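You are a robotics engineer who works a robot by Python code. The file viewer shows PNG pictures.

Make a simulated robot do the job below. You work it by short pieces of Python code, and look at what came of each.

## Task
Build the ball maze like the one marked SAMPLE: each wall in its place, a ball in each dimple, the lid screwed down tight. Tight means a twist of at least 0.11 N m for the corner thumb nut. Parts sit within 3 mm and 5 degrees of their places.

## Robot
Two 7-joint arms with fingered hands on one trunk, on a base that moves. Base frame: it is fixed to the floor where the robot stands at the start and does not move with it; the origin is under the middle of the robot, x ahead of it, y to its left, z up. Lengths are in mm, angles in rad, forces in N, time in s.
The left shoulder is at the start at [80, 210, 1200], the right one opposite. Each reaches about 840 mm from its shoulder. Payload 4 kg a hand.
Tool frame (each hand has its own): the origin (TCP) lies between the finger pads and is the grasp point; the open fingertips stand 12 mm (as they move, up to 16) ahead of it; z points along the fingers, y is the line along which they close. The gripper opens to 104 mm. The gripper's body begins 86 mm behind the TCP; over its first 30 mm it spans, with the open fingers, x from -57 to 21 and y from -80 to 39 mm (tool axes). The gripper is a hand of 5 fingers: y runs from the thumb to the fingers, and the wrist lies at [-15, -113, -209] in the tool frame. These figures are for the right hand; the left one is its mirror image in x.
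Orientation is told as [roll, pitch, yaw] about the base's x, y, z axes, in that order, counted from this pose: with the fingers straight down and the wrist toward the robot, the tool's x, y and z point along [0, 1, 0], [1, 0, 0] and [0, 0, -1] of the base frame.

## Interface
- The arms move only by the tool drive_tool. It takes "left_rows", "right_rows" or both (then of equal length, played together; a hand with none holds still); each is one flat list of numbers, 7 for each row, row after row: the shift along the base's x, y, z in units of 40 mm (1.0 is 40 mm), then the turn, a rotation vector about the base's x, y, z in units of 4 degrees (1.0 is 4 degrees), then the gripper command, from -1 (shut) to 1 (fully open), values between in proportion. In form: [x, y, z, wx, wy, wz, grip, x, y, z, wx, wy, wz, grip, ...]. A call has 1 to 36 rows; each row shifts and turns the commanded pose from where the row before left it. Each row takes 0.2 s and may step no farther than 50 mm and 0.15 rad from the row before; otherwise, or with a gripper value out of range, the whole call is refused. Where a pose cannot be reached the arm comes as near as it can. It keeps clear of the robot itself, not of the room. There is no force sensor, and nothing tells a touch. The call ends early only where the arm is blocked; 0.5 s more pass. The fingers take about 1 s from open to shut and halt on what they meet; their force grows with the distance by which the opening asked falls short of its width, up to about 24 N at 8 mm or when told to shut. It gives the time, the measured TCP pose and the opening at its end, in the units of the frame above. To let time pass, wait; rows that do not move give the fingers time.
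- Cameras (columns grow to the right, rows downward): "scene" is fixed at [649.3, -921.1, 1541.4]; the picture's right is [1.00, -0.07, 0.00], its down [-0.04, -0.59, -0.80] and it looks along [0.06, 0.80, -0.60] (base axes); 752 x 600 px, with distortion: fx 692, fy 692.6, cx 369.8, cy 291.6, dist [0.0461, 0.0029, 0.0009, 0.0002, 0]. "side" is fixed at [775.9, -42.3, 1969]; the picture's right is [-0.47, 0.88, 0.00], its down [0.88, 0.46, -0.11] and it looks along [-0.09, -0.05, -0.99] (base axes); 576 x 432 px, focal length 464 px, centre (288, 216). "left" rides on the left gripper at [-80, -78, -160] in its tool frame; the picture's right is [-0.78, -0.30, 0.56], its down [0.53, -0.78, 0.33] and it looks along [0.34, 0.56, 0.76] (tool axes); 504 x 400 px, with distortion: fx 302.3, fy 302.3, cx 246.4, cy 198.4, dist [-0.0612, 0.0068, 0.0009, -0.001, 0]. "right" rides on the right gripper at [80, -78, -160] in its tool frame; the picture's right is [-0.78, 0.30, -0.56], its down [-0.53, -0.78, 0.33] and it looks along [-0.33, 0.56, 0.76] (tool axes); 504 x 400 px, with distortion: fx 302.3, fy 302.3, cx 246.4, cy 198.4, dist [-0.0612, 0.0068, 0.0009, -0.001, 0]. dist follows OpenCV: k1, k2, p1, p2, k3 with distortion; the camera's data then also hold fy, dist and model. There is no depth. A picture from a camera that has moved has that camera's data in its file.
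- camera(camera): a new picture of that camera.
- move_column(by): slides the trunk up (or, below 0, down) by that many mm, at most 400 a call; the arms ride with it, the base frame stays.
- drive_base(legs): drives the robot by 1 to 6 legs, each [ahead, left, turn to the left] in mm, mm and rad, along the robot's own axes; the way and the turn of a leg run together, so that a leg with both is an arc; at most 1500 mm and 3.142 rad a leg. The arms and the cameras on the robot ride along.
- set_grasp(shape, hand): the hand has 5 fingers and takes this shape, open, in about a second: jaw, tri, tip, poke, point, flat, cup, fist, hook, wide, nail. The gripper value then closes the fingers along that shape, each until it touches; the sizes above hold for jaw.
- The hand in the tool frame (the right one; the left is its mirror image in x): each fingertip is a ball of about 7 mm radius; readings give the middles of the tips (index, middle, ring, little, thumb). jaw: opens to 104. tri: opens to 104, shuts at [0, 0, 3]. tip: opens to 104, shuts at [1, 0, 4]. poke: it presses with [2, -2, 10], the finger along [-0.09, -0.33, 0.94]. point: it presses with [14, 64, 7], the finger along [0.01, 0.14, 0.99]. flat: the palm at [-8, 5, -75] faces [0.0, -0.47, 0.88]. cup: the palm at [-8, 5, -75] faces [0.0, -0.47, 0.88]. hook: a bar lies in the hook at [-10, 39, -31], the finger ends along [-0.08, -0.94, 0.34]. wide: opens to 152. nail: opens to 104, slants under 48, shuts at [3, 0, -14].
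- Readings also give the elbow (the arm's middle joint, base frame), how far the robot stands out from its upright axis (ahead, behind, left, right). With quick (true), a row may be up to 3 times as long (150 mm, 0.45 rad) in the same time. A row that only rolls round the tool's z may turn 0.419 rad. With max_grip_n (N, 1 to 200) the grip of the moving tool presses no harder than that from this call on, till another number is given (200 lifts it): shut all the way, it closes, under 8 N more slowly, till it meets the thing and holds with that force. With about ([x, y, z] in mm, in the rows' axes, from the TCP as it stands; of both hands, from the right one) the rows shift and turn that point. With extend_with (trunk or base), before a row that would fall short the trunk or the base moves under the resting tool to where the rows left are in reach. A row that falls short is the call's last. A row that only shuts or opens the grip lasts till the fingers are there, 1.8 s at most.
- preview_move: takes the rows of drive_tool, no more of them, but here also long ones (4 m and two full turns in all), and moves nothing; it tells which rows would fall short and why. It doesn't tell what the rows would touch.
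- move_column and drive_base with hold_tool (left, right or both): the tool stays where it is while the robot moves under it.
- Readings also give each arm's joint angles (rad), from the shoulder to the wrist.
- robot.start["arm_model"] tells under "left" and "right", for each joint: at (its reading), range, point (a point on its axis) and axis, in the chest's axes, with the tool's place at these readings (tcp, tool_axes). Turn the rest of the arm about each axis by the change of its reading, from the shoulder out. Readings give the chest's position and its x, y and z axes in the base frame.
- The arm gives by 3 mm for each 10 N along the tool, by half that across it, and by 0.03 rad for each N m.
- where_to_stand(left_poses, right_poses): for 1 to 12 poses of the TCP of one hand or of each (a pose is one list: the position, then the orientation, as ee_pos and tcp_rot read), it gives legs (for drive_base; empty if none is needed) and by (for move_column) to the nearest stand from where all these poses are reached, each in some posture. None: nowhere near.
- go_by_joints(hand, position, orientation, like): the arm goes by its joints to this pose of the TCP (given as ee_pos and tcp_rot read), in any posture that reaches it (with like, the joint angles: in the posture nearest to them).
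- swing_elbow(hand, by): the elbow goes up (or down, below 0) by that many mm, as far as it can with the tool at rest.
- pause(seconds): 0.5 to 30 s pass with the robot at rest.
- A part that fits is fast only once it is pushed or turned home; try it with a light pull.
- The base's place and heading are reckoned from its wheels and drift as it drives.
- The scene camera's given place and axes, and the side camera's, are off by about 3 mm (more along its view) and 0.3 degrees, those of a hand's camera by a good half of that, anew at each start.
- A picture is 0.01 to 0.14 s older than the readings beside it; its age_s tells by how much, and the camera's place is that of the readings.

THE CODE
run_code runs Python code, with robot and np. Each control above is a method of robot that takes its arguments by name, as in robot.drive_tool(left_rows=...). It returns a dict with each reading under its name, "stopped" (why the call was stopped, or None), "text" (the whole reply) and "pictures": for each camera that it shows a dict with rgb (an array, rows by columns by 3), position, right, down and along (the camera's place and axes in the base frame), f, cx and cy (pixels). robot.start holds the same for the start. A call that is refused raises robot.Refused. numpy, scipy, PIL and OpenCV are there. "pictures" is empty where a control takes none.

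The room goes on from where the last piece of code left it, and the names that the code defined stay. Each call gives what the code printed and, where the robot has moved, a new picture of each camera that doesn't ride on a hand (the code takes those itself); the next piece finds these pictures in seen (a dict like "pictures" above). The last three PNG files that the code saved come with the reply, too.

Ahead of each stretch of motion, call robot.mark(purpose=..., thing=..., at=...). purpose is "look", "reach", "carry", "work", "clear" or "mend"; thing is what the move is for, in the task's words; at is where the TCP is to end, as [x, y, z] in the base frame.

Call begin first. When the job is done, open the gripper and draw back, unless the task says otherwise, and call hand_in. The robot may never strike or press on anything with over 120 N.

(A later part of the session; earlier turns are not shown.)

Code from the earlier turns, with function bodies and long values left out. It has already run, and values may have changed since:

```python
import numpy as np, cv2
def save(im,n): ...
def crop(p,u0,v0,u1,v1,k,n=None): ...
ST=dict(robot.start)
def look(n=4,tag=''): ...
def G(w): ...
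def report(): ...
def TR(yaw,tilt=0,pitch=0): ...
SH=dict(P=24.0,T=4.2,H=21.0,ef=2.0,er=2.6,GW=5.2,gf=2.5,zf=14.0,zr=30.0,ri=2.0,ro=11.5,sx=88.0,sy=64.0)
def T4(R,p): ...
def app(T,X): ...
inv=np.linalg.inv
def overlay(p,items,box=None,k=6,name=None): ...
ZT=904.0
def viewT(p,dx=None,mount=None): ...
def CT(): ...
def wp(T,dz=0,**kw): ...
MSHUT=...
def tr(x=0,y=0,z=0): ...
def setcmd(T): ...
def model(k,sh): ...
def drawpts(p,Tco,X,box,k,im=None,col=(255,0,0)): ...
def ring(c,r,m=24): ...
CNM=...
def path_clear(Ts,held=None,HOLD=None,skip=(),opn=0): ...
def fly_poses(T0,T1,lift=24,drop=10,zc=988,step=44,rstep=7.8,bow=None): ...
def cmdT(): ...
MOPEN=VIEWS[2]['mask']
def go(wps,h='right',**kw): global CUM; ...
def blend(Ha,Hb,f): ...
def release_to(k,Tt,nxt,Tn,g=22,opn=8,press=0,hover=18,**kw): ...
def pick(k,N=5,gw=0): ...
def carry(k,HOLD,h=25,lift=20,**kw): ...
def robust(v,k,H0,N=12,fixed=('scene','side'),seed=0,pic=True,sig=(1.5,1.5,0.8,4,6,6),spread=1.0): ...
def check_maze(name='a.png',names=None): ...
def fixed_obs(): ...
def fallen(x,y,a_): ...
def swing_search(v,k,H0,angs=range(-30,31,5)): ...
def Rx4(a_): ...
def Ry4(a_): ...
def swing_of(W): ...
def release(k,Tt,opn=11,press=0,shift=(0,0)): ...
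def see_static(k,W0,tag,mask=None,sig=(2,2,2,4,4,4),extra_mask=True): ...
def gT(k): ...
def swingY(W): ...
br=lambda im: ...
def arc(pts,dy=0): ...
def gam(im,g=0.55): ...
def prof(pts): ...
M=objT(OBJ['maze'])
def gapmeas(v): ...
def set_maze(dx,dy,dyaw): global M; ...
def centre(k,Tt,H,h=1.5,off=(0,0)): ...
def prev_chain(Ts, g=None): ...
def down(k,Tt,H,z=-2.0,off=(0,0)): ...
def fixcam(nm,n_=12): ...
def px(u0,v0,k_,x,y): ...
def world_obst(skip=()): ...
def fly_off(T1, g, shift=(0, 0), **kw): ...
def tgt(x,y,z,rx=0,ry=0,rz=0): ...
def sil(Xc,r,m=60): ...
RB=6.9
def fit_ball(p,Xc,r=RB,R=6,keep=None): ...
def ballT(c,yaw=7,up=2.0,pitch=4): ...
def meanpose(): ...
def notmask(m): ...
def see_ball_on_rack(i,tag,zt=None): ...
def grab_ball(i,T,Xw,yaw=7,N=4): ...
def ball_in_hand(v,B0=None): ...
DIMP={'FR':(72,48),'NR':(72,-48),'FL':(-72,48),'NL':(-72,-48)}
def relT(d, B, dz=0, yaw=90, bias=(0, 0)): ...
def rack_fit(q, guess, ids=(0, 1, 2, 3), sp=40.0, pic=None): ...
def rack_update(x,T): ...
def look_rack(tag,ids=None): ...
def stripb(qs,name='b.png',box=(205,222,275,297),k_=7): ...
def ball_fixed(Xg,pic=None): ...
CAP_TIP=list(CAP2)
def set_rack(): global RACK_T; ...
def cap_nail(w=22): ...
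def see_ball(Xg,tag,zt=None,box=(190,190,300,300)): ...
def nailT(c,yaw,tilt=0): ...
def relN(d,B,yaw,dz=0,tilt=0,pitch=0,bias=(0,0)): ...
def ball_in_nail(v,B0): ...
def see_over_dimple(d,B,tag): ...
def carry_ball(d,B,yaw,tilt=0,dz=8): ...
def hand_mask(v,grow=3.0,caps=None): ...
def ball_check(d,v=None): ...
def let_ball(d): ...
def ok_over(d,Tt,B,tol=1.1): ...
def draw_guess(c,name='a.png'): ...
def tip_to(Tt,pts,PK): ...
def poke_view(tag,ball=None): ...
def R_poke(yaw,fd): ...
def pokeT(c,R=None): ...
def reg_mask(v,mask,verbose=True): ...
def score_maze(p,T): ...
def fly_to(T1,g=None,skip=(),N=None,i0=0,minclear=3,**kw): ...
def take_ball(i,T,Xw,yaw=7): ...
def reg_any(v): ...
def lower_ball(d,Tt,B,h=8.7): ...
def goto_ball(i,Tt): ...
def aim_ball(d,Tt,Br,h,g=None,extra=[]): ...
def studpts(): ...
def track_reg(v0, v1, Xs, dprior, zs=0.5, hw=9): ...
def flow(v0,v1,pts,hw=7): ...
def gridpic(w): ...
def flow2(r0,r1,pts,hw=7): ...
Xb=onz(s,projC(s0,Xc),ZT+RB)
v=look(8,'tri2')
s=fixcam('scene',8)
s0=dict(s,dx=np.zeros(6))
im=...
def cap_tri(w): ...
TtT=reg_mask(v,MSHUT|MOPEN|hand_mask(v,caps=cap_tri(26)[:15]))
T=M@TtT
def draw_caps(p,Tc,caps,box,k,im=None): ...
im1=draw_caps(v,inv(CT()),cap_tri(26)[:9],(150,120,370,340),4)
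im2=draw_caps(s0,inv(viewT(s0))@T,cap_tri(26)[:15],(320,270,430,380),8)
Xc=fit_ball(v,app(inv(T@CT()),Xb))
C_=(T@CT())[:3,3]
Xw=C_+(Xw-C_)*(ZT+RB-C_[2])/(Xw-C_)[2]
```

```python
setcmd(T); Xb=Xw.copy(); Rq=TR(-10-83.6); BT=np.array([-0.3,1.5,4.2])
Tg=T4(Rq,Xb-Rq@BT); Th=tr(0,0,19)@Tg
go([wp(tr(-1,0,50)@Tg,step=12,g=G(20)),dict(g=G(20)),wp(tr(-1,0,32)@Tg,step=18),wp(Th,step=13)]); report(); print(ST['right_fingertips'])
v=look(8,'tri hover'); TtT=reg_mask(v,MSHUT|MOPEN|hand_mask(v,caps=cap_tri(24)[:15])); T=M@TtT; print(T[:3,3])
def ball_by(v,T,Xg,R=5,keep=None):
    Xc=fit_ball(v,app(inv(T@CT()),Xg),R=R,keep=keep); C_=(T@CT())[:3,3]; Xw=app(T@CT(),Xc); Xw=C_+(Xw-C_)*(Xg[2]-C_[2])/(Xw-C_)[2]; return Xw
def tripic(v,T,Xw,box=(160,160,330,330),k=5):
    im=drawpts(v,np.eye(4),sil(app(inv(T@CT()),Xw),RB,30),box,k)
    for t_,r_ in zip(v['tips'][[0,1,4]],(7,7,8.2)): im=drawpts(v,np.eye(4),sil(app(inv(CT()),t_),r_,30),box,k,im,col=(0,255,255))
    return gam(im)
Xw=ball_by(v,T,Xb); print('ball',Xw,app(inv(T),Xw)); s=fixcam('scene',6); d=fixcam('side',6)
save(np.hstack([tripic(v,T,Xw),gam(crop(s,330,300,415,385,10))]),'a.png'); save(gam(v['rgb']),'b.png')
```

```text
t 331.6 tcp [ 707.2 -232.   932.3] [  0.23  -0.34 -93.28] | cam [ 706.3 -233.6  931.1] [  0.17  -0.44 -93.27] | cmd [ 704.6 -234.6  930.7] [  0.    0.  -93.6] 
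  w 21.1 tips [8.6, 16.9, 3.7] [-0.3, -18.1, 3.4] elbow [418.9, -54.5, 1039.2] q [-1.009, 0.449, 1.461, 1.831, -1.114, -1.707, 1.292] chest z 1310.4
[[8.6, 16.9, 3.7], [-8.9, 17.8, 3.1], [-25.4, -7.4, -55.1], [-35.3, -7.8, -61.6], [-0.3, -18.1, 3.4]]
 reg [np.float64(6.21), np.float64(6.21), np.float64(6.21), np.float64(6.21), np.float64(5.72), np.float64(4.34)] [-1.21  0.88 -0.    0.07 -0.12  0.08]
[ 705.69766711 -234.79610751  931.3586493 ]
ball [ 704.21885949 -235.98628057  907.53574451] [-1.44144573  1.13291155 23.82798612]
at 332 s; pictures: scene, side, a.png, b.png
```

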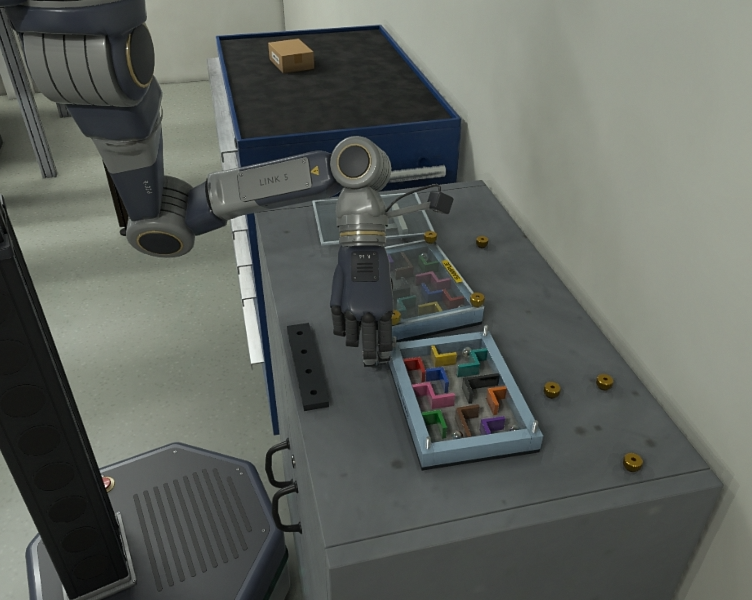

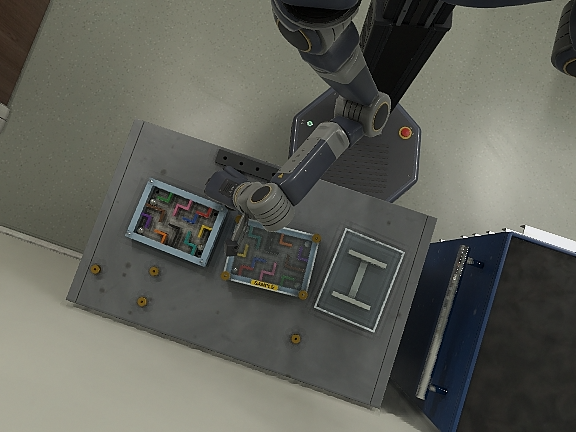

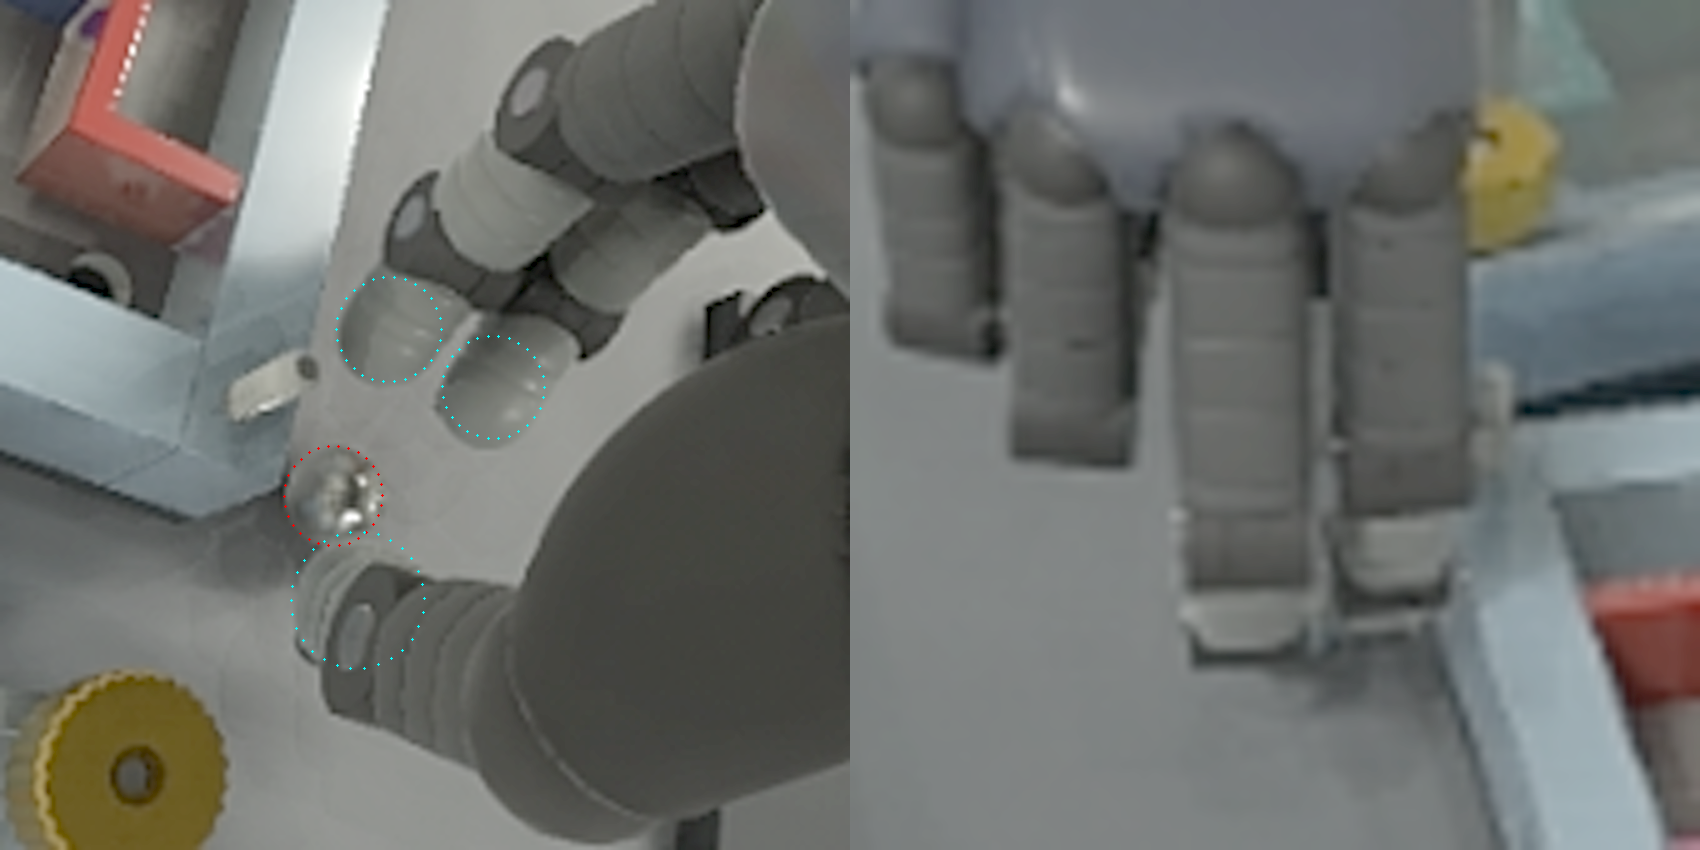

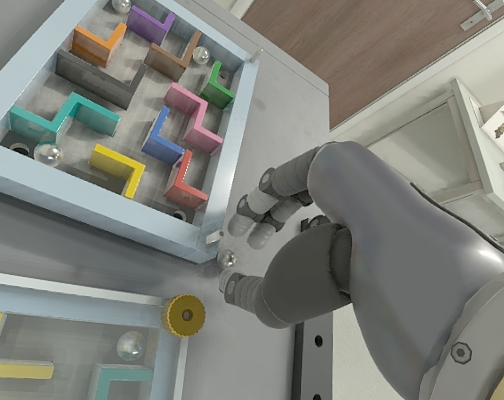

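```python
setcmd(T); Xb=Xw.copy(); Tg=T4(Rq,Xb-Rq@np.array([-0.2,1.3,3.9])); print(path_clear([Tg]))
go([wp(Tg,9,step=12),wp(Tg,step=6)]); report(); print(ST['right_fingertips'])
vp=v; v=look(8,'tri at'); TtT=reg_mask(v,MSHUT|MOPEN|hand_mask(v,caps=cap_tri(24)[:15])); T=M@TtT; print(T[:3,3])
Xw=ball_by(v,T,Xb); print('ball',Xw,app(inv(T),Xw)); s=fixcam('scene',6)
save(np.hstack([tripic(v,T,Xw),gam(crop(s,330,310,415,395,10))]),'a.png')
```

```text
[(-0.4, 0, 'idxtip', 'table'), (5.0, 0, 'idx2', 'rim'), (6.8, 0, 'th3', 'snut'), (13.5, 0, 'th2', 'sample')]
t 332.6 tcp [ 705.5 -233.7  911.4] [  0.34   0.11 -93.85] | cam [ 705.8 -234.5  912.6] [  0.21  -0.01 -93.66] | cmd [ 704.5 -234.7  911.4] [  0.    0.  -93.6] 
  w 21.0 tips [8.6, 16.9, 3.7] [-0.7, -18.3, 2.5] elbow [415.2, -57.6, 1036.0] q [-1.047, 0.422, 1.51, 1.792, -1.073, -1.679, 1.347] chest z 1311.6
[[8.6, 16.9, 3.7], [-8.9, 17.8, 3.1], [-25.4, -7.4, -55.1], [-35.3, -7.8, -61.6], [-0.7, -18.3, 2.5]]
 reg [np.float64(6.29), np.float64(6.29), np.float64(6.09), np.float64(6.05), np.float64(6.04), np.float64(4.0)] [-0.2   1.91  0.81  0.15 -0.02  0.16]
[ 704.14143148 -234.61243301  912.06991739]
ball [ 704.3841712  -236.08809382  907.53574451] [0.33584548 1.45535331 4.53479609]
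at 333 s; pictures: scene, side, a.png
```

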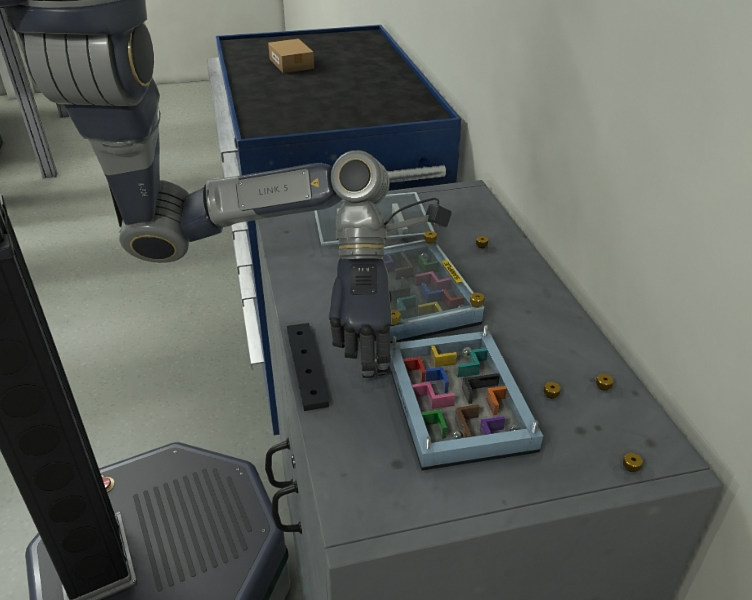

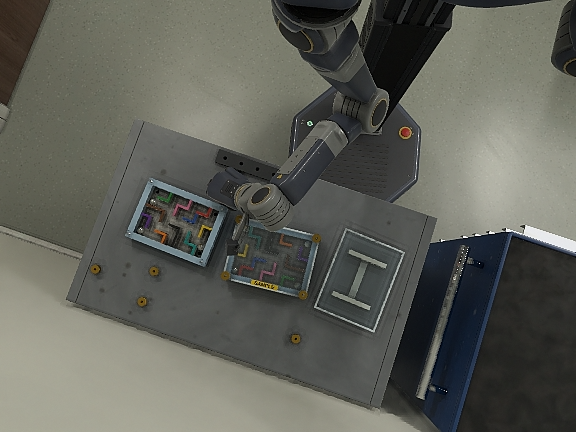

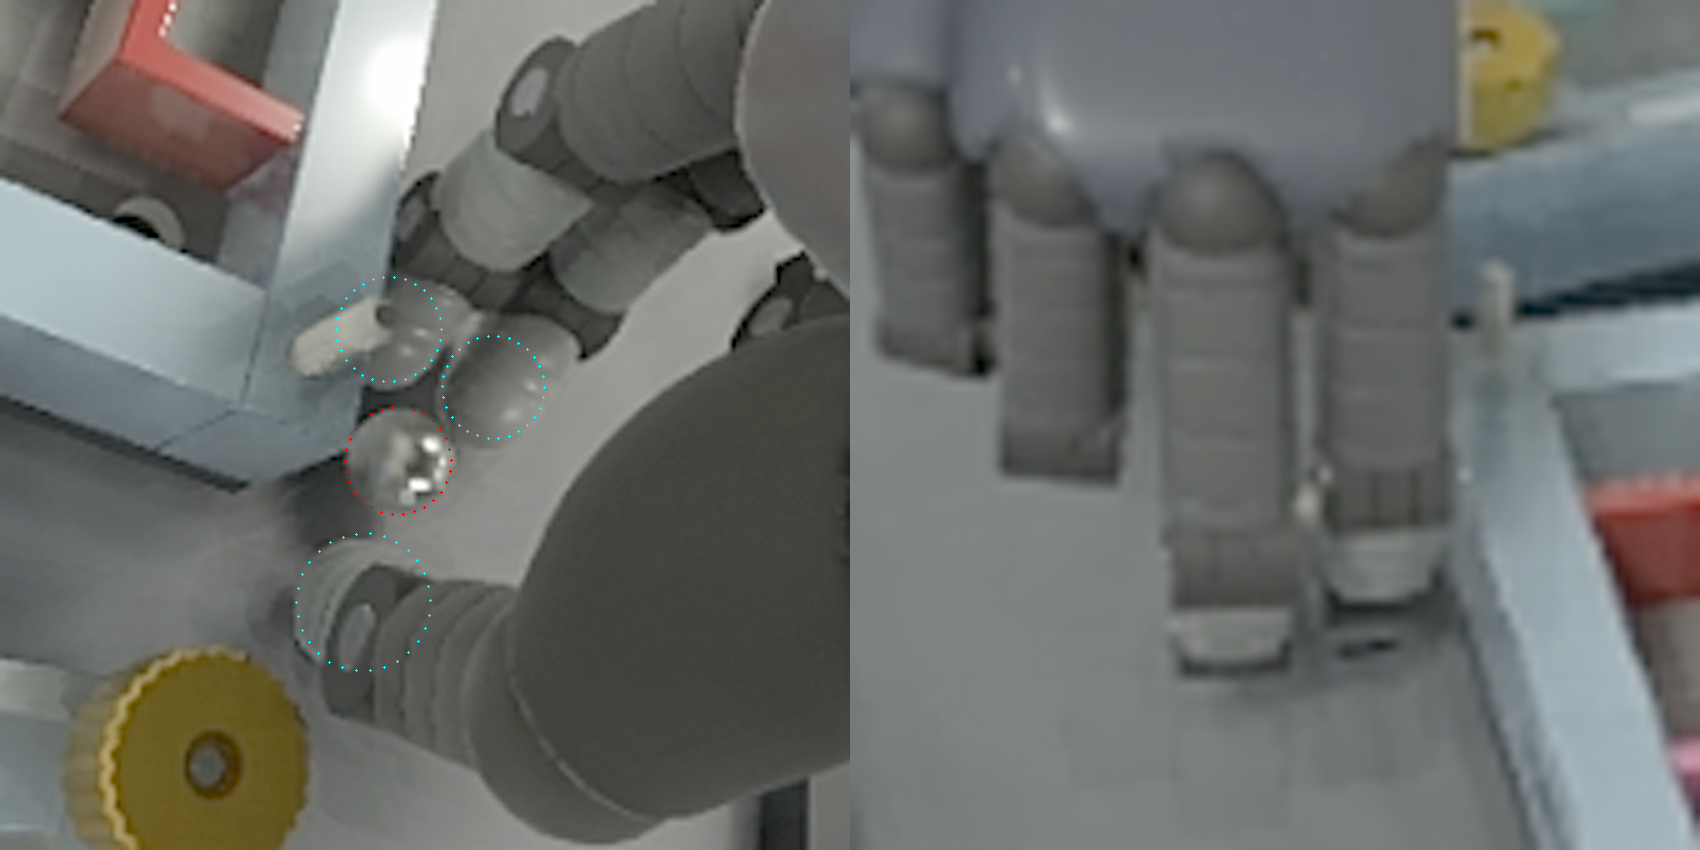

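```python
setcmd(T); Tg=T@tr(0.4,0,2.0)
go([wp(Tg),dict(g=G(0))],max_grip_n=4); report(); print(ST['right_fingertips'])
v1=look(8,'tri shut'); TtT=reg_mask(v1,MSHUT|MOPEN|hand_mask(v1,caps=cap_tri(12)[:15])); T=M@TtT; print(T[:3,3]); Xw=ball_by(v1,T,Xw,R=3); print('ball',Xw,app(inv(T),Xw))
s=fixcam('scene',6); save(np.hstack([tripic(v1,T,Xw,(190,190,300,300),8),gam(crop(s,335,315,415,395,11))]),'a.png')
```

```text
t 333.4 tcp [ 704.5 -231.4  911.8] [  0.4    0.4  -93.56] | cam [ 704.9 -233.2  912.3] [  0.33   0.25 -93.59] | cmd [ 704.5 -234.6  910.1] [  0.06  -0.01 -93.83] 
  w 9.6 tips [8.6, 10.6, 4.0] [-1.5, -15.0, 3.1] elbow [413.6, -61.0, 1037.5] q [-1.044, 0.424, 1.508, 1.792, -1.07, -1.679, 1.344] chest z 1310.8
[[8.6, 10.6, 4.0], [-9.1, 9.3, 2.4], [-25.4, -7.4, -55.1], [-35.3, -7.8, -61.6], [-1.5, -15.0, 3.1]]
 reg [np.float64(6.37), np.float64(6.37), np.float64(6.37), np.float64(6.37), np.float64(6.37), np.float64(6.0)] [ 0.16  0.39  0.19  0.13 -0.02  0.14]
[ 704.75057436 -232.82621     912.34090222]
ball [ 705.83198202 -232.60368176  907.53574451] [ 1.04782043 -0.2715879   4.81007425]
at 333 s; pictures: scene, side, a.png
```

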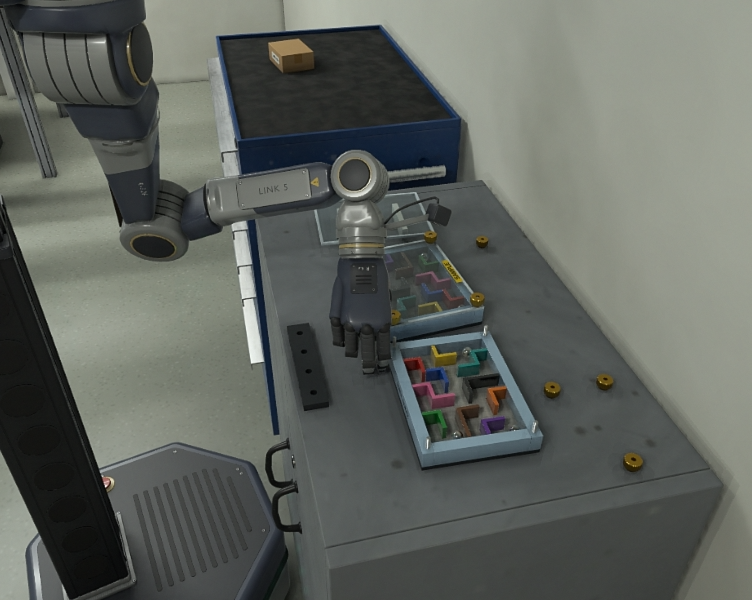

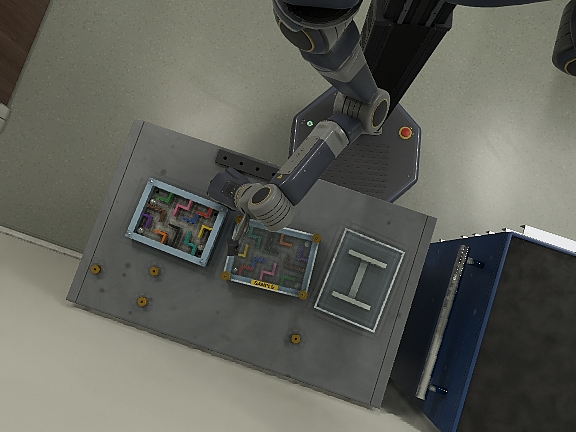

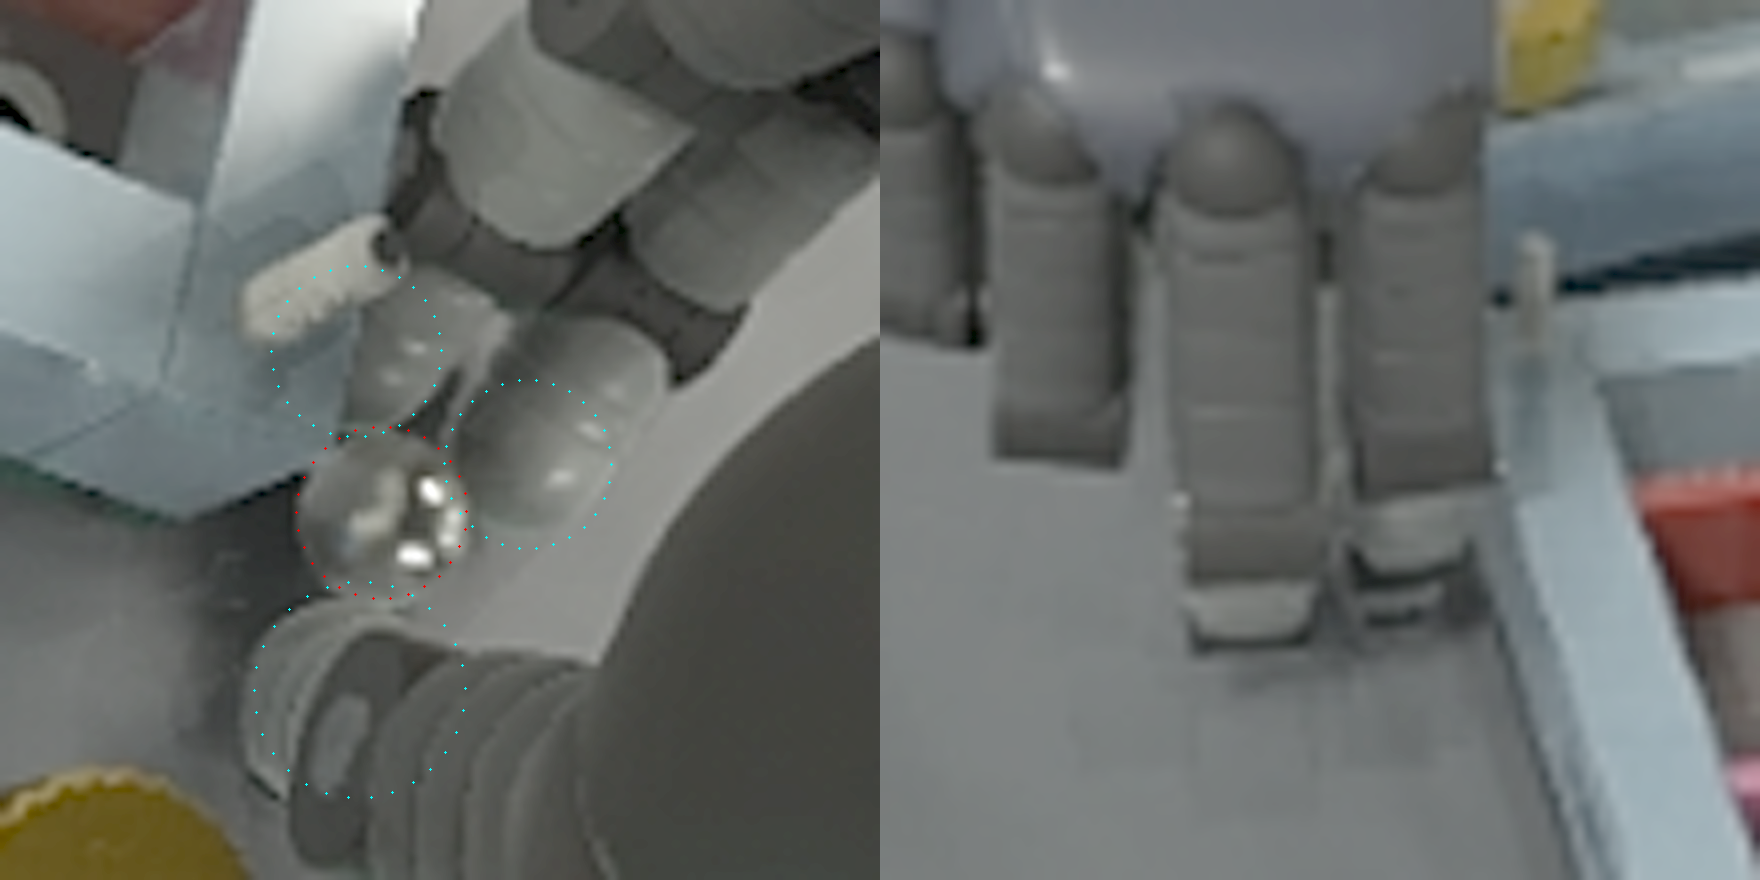

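```python
robot.mark(purpose='carry',thing='ball',at=[float(z) for z in app(M,[-72,-46,41])])
go([dict(g=G(0)),wp(cmdT(),10,step=10)]); report(); print(ST['right_fingertips'])
v=look(8,'tri up'); TtT=reg_mask(v,MSHUT|MOPEN|hand_mask(v,caps=cap_tri(12)[:15])); T=M@TtT; print(T[:3,3]); Xw=ball_by(v,T,app(T,[0,-.5,4.8]),R=3); print('ball',Xw,app(inv(T),Xw))
s=fixcam('scene',6); save(np.hstack([tripic(v,T,Xw,(190,190,300,300),8),gam(crop(s,335,315,415,395,11))]),'a.png')
```

```text
t 334.3 tcp [ 706.5 -232.   918.6] [  0.4    0.23 -93.79] | cam [ 707.4 -234.3  918.6] [  0.22   0.1  -93.61] | cmd [ 704.5 -234.6  920.1] [  0.06  -0.01 -93.83] 
  w 3.4 tips [8.9, 8.3, 3.7] [-0.9, -13.6, 3.1] elbow [415.6, -56.6, 1038.1] q [-1.025, 0.435, 1.485, 1.806, -1.089, -1.693, 1.326] chest z 1310.6
[[8.9, 8.3, 3.7], [-8.8, 8.1, 3.9], [-25.4, -7.5, -59.1], [-35.3, -8.7, -65.6], [-0.9, -13.6, 3.1]]
 reg [np.float64(6.29), np.float64(6.29), np.float64(6.29), np.float64(6.29), np.float64(6.29), np.float64(3.84)] [-0.29  1.96  0.17  0.16 -0.1   0.26]
[ 705.85875161 -234.34881368  918.78499654]
ball [ 708.09673553 -233.9297554   913.986536  ] [ 2.20086103 -0.55448689  4.80189135]
at 334 s; pictures: scene, side, a.png
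```

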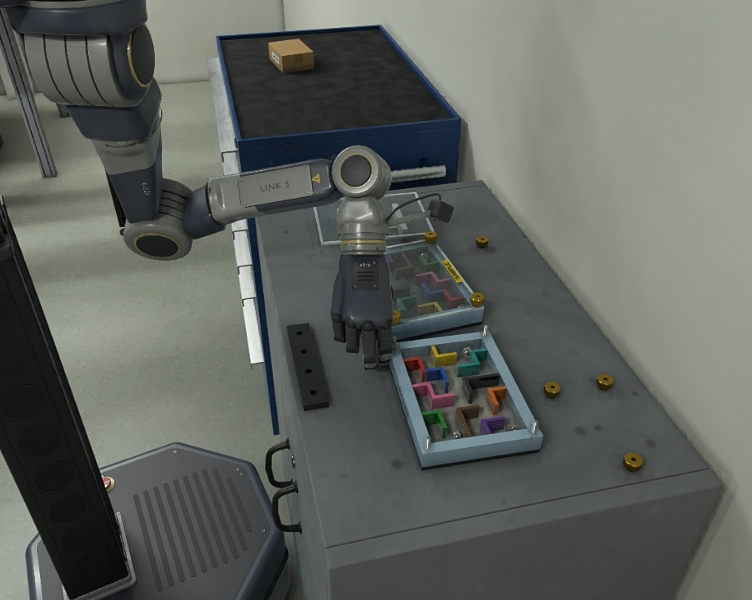

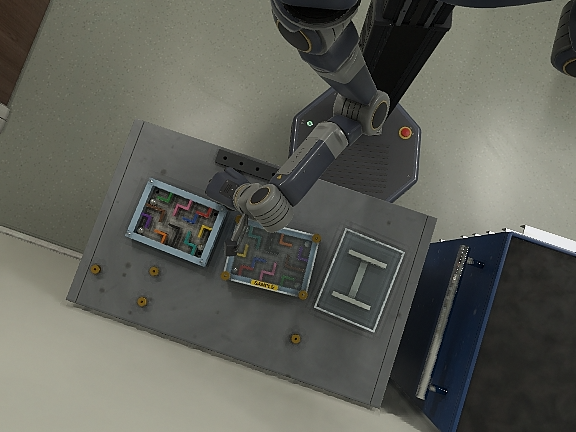

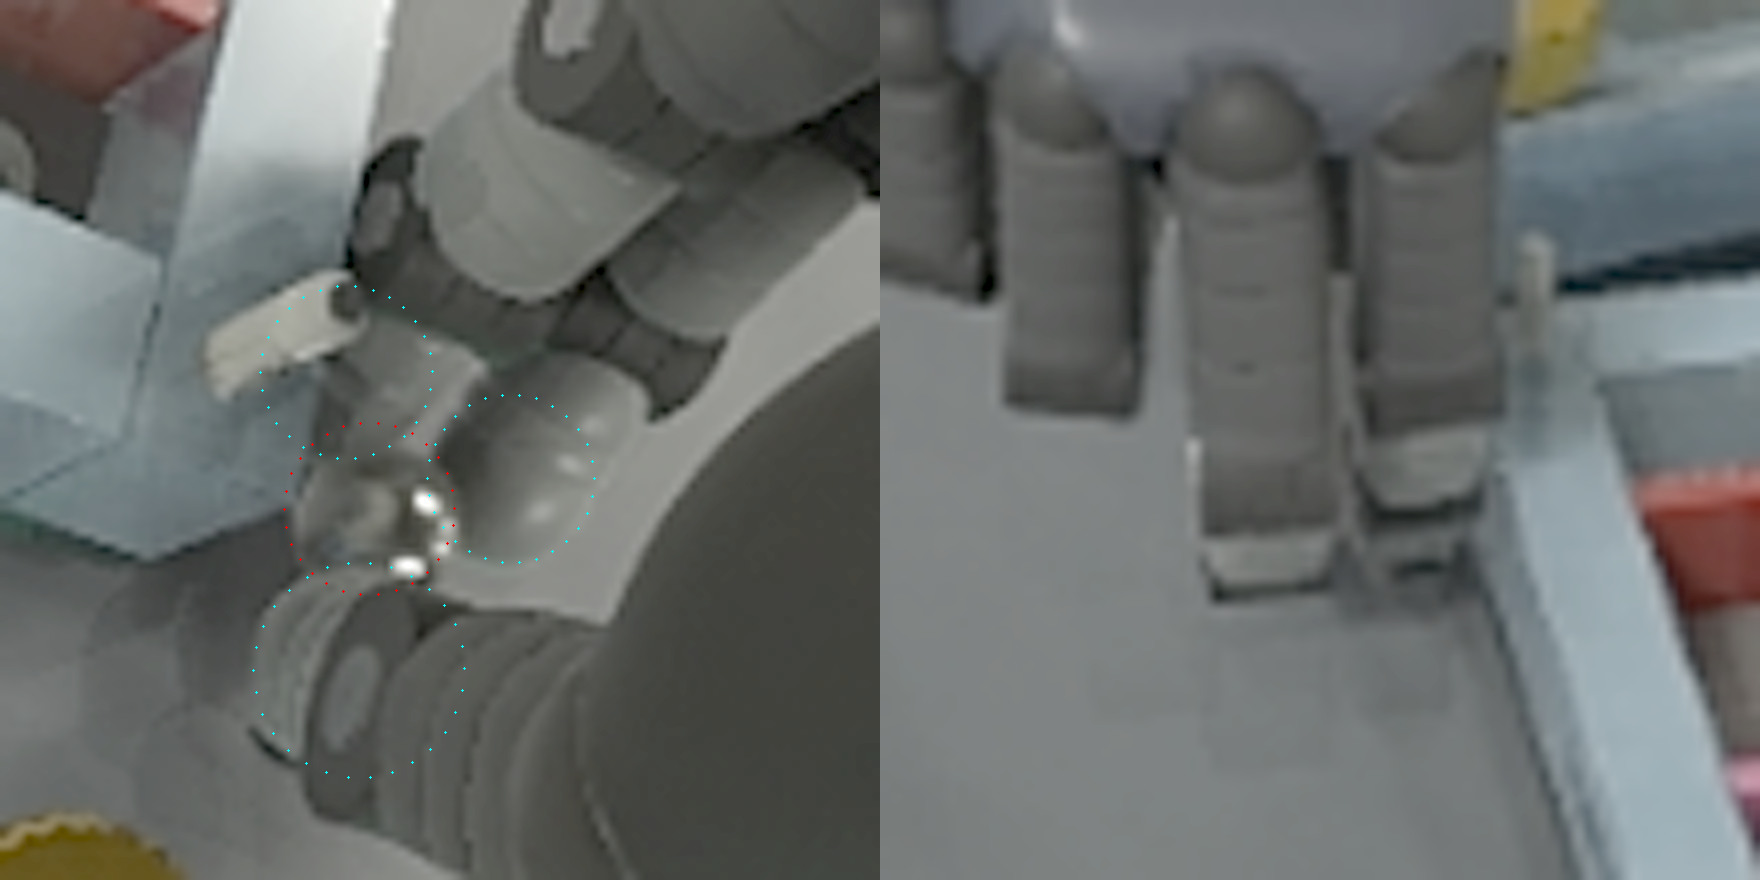

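```python
BT=np.array([0.0,-1.0,5.3]); CAP2=cap_tri(16)
def relT(d,yaw,h,bias=(0,0)):
    R_=TR(yaw); p=np.r_[np.array(DIMP[d])+bias,0]-R_@BT; p[2]=SH['zr']+11.6+h; return T4(R_,p)
for my in (-30,-20,-10,0): print(my,path_clear([M@relT('NL',my,1.5,(0,2))]))
setcmd(T); T1=M@relT('NL',-18,7,(0,2))
Ts=[tr(-1,0,12)@T,tr(-1,0,30)@T]; Ts+=fly_poses(Ts[-1],T1,lift=0,drop=9,zc=ZT+66,step=30)
dense=[blend(a,b,x) for a,b in zip(Ts[:-1],Ts[1:]) for x in (0,.33,.67)]; cl=path_clear(dense); print(len(Ts),cl,[np.round(app(inv(M),t_[:3,3])).tolist() for t_ in Ts])
```

```text
-30 [(1.9, 0, 'm3', 'rim'), (2.9, 0, 'idxtip', 'red'), (14.5, 0, 'thumbtip', 'stud'), (15.8, 0, 'idxtip', 'blue')]
-20 [(1.9, 0, 'm3', 'rim'), (2.7, 0, 'm3', 'red'), (12.1, 0, 'thumbtip', 'stud'), (14.1, 0, 'idxtip', 'blue')]
-10 [(1.9, 0, 'm3', 'rim'), (2.3, 0, 'm3', 'red'), (9.5, 0, 'thumbtip', 'stud'), (13.3, 0, 'idxtip', 'blue')]
0 [(1.9, 0, 'thumbtip', 'rim'), (2.2, 0, 'idxtip', 'red'), (6.9, 0, 'thumbtip', 'stud'), (13.4, 0, 'idxtip', 'blue')]
6 [(5.5, 0, 'idxtip', 'rim'), (8.3, 10, 'thumbtip', 'stud'), (10.9, 14, 'm3', 'red'), (11.2, 0, 'th2', 'snut')] [[-88.0, -90.0, 30.0], [-88.0, -90.0, 48.0], [-86.0, -85.0, 65.0], [-77.0, -61.0, 66.0], [-71.0, -46.0, 57.0], [-71.0, -46.0, 48.0]]
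at 334 s; pictures: none, as the robot has not moved
```

```python
go([wp(T_,step=50,rstep=8.55) for T_ in Ts]); report(); print(ST['right_fingertips'])
v=look(8,'NL tri hover'); TtT=reg_mask(v,MSHUT|MOPEN|hand_mask(v,caps=cap_tri(12)[:15])); T=M@TtT
print('release point - dimple',(app(TtT,BT)[:2]-DIMP['NL']).round(2),'tips over rim',TtT[2,3]-11.6-SH['zr'])
box=(150,150,330,330); im=overlay(v,[(v['Tm'],model('maze',SH))],box,5); im=drawpts(v,v['Tm'],studpts(),box,5,im,col=(255,0,0)); im=drawpts(v,np.eye(4),sil(app(inv(CT()),BT),RB,30),box,5,im); save(gam(im,.7),'a.png')
```

```text
t 336.0 tcp [ 748.7 -244.3  949.7] [  -0.11    0.11 -101.47] | cam [ 749.6 -245.5  949.3] [  -0.03    0.03 -101.37] | cmd [ 749.8 -246.   948.7] [   0.      0.   -101.62] 
  w 2.9 tips [8.5, 7.7, 4.3] [-0.9, -13.6, 3.1] elbow [487.9, -25.6, 1064.3] q [-0.648, 0.641, 1.257, 1.662, -1.271, -1.695, 1.302] chest z 1310.7
[[8.5, 7.7, 4.3], [-7.8, 8.2, 4.4], [-24.4, -6.6, -61.7], [-35.5, -5.5, -66.9], [-0.9, -13.6, 3.1]]
 reg [np.float64(6.74), np.float64(6.74), np.float64(6.74), np.float64(5.97), np.float64(5.21), np.float64(3.52)] [-0.36  2.83  0.52  0.27  0.04  0.12]
release point - dimple [-0.29 -0.64] tips over rim 7.274978085014482
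at 336 s; pictures: scene, side, a.png
```

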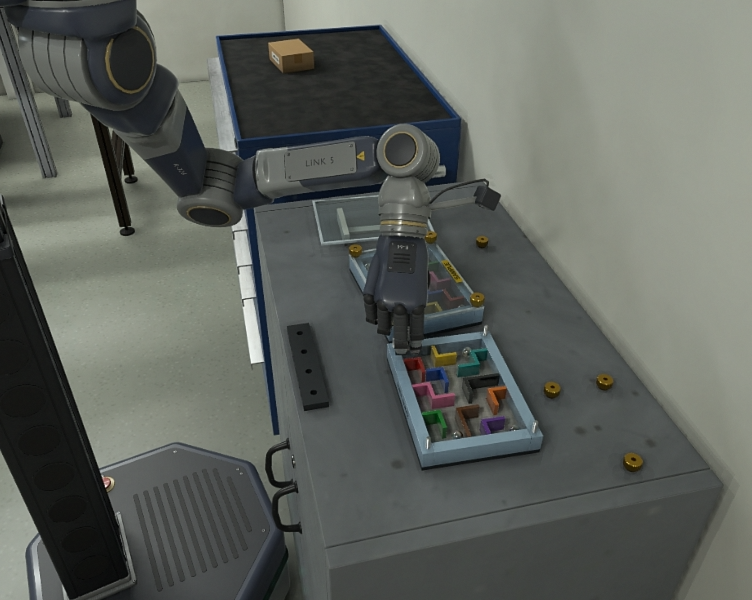

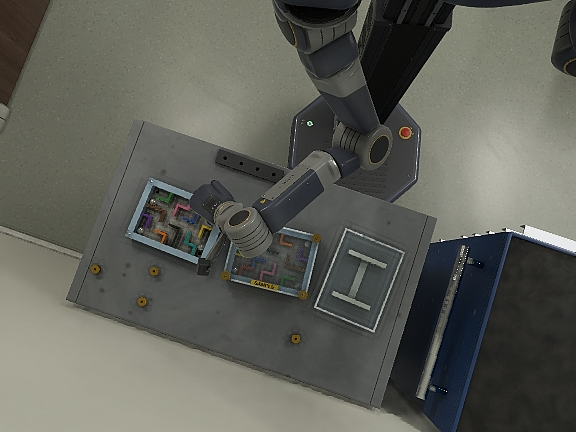

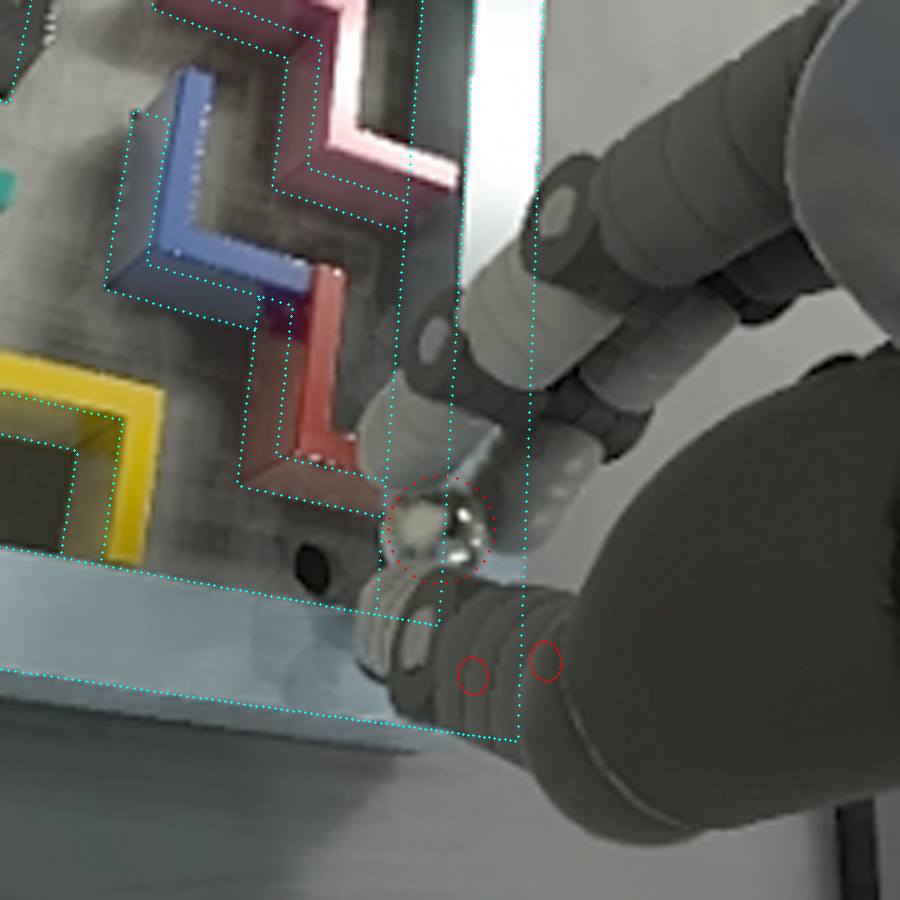

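```python
setcmd(T); BT=np.array([0.2,-1.0,5.6]); e=app(TtT,BT)[:2]-DIMP['NL']
dv=np.r_[np.array([0,0.8])-e,1.4-(TtT[2,3]-11.6-SH['zr'])]; print(dv)
go([wp(M@tr(*dv)@TtT,step=6)]); report()
v=look(8,'NL tri low'); TtT=reg_mask(v,MSHUT|MOPEN|hand_mask(v,caps=cap_tri(12)[:15])); T=M@TtT
e=app(TtT,BT)[:2]-DIMP['NL']; print('release point - dimple',e.round(2),'tips over rim',TtT[2,3]-11.6-SH['zr'])
box=(180,200,290,300); im=overlay(v,[(v['Tm'],model('maze',SH))],box,9); im=drawpts(v,v['Tm'],ring(np.r_[DIMP['NL'],SH['zf']],4.0),box,9,im,col=(255,255,0)); im=drawpts(v,np.eye(4),sil(app(inv(CT()),BT),RB,30),box,9,im); save(gam(im,.7),'a.png')
```

```text
[ 0.23220341  1.25602204 -5.87497809]
t 336.7 tcp [ 750.8 -244.2  942.6] [  -0.11    0.11 -101.47] | cam [ 750.6 -245.9  943.9] [  -0.21   -0.06 -101.29] | cmd [ 748.5 -246.1  943.1] [  -0.28   -0.09 -101.49] 
  w 2.9 tips [8.5, 7.7, 4.3] [-0.9, -13.6, 3.1] elbow [490.0, -28.1, 1064.5] q [-0.648, 0.635, 1.26, 1.644, -1.262, -1.684, 1.318] chest z 1310.7
 reg [np.float64(6.84), np.float64(6.84), np.float64(6.84), np.float64(6.84), np.float64(6.84), np.float64(6.13)] [0.35 1.13 0.3  0.05 0.02 0.11]
release point - dimple [-0.44  1.94] tips over rim 1.8996394883619985
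at 337 s; pictures: scene, side, a.png
```

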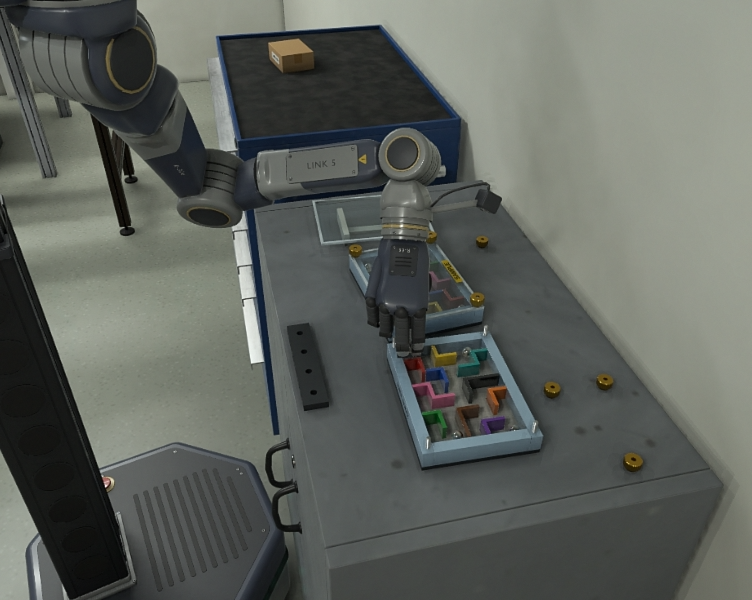

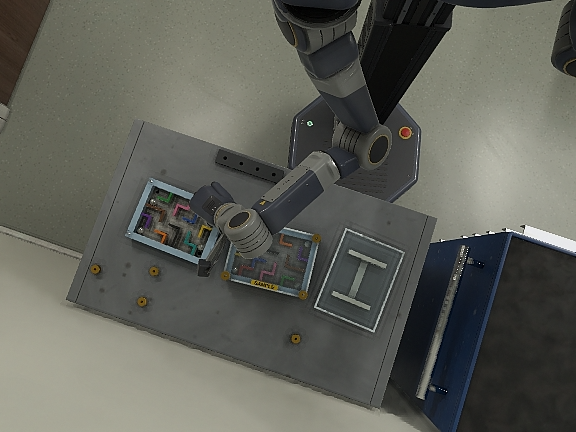

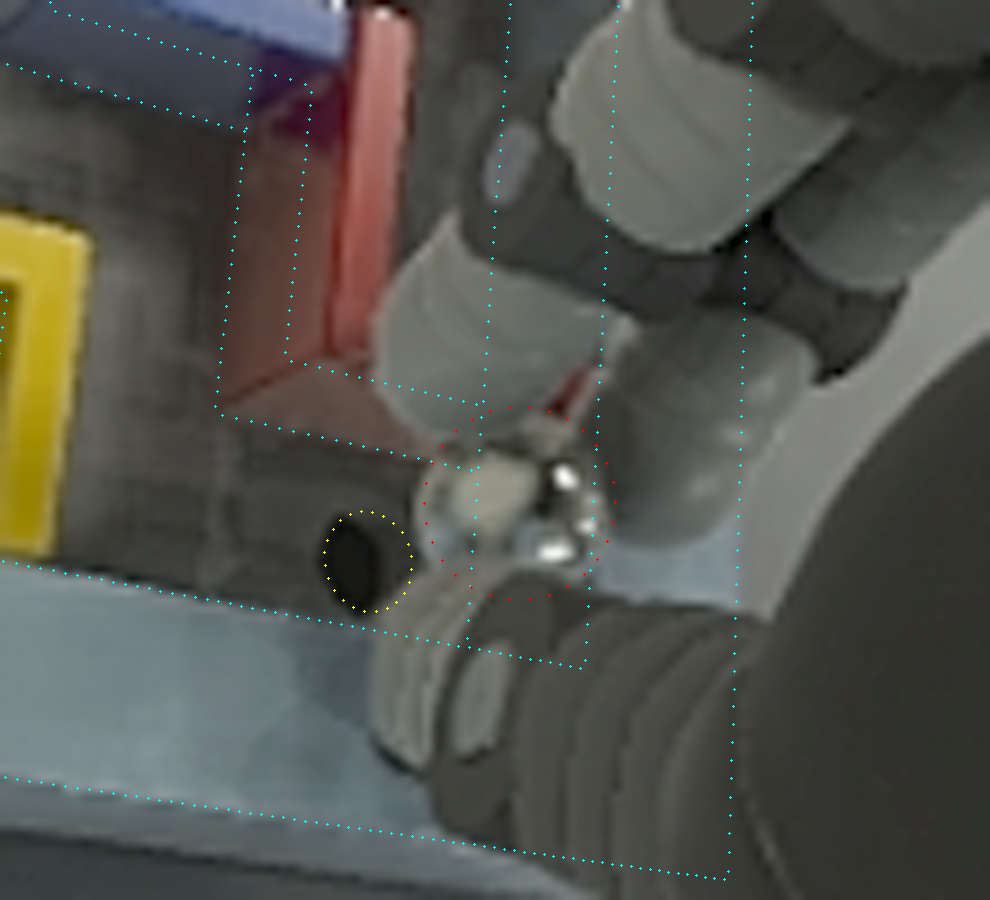

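```python
setcmd(T); go([wp(M@tr(0.7,-1.2,-0.7)@TtT)]); 
robot.mark(purpose='clear',thing='ball',at=[float(z) for z in cmdT()[:3,3]])
go([dict(g=G(12.5)),dict(g=G(12.5)),dict(g=G(17))]); report(); print(ST['right_fingertips'])
v=look(8,'NL dropped'); TtT=reg_mask(v,MSHUT|MOPEN|hand_mask(v,caps=cap_tri(17)[:15])); T=M@TtT
e=app(TtT,BT)[:2]-DIMP['NL']; print('release point - dimple',e.round(2),'tips over rim',TtT[2,3]-11.6-SH['zr'])
box=(150,180,300,310); im=drawpts(v,np.eye(4),sil(app(v['Tm'],np.r_[DIMP['NL'],SH['zf']+5.6]),RB,30),box,7); save(gam(im,.7),'a.png')
```

```text
t 339.1 tcp [ 750.8 -244.1  942. ] [  -0.11    0.17 -101.47] | cam [ 750.1 -247.   943.9] [  -0.06   -0.01 -101.33] | cmd [ 748.5 -246.4  942.9] [  -0.26   -0.09 -101.4 ] 
  w 13.4 tips [8.7, 15.3, 5.4] [-1.0, -15.3, 3.7] elbow [490.0, -28.1, 1064.5] q [-0.648, 0.634, 1.262, 1.646, -1.26, -1.684, 1.316] chest z 1310.7
[[8.7, 15.3, 5.4], [-8.6, 14.4, 4.2], [-25.2, -7.3, -55.4], [-36.6, -7.8, -61.5], [-1.0, -15.3, 3.7]]
 reg [np.float64(6.71), np.float64(6.71), np.float64(6.71), np.float64(6.71), np.float64(6.71), np.float64(6.04)] [0.69 1.03 1.23 0.22 0.   0.09]
release point - dimple [0.27 1.51] tips over rim 1.1441367497137094
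at 339 s; pictures: scene, side, a.png
```

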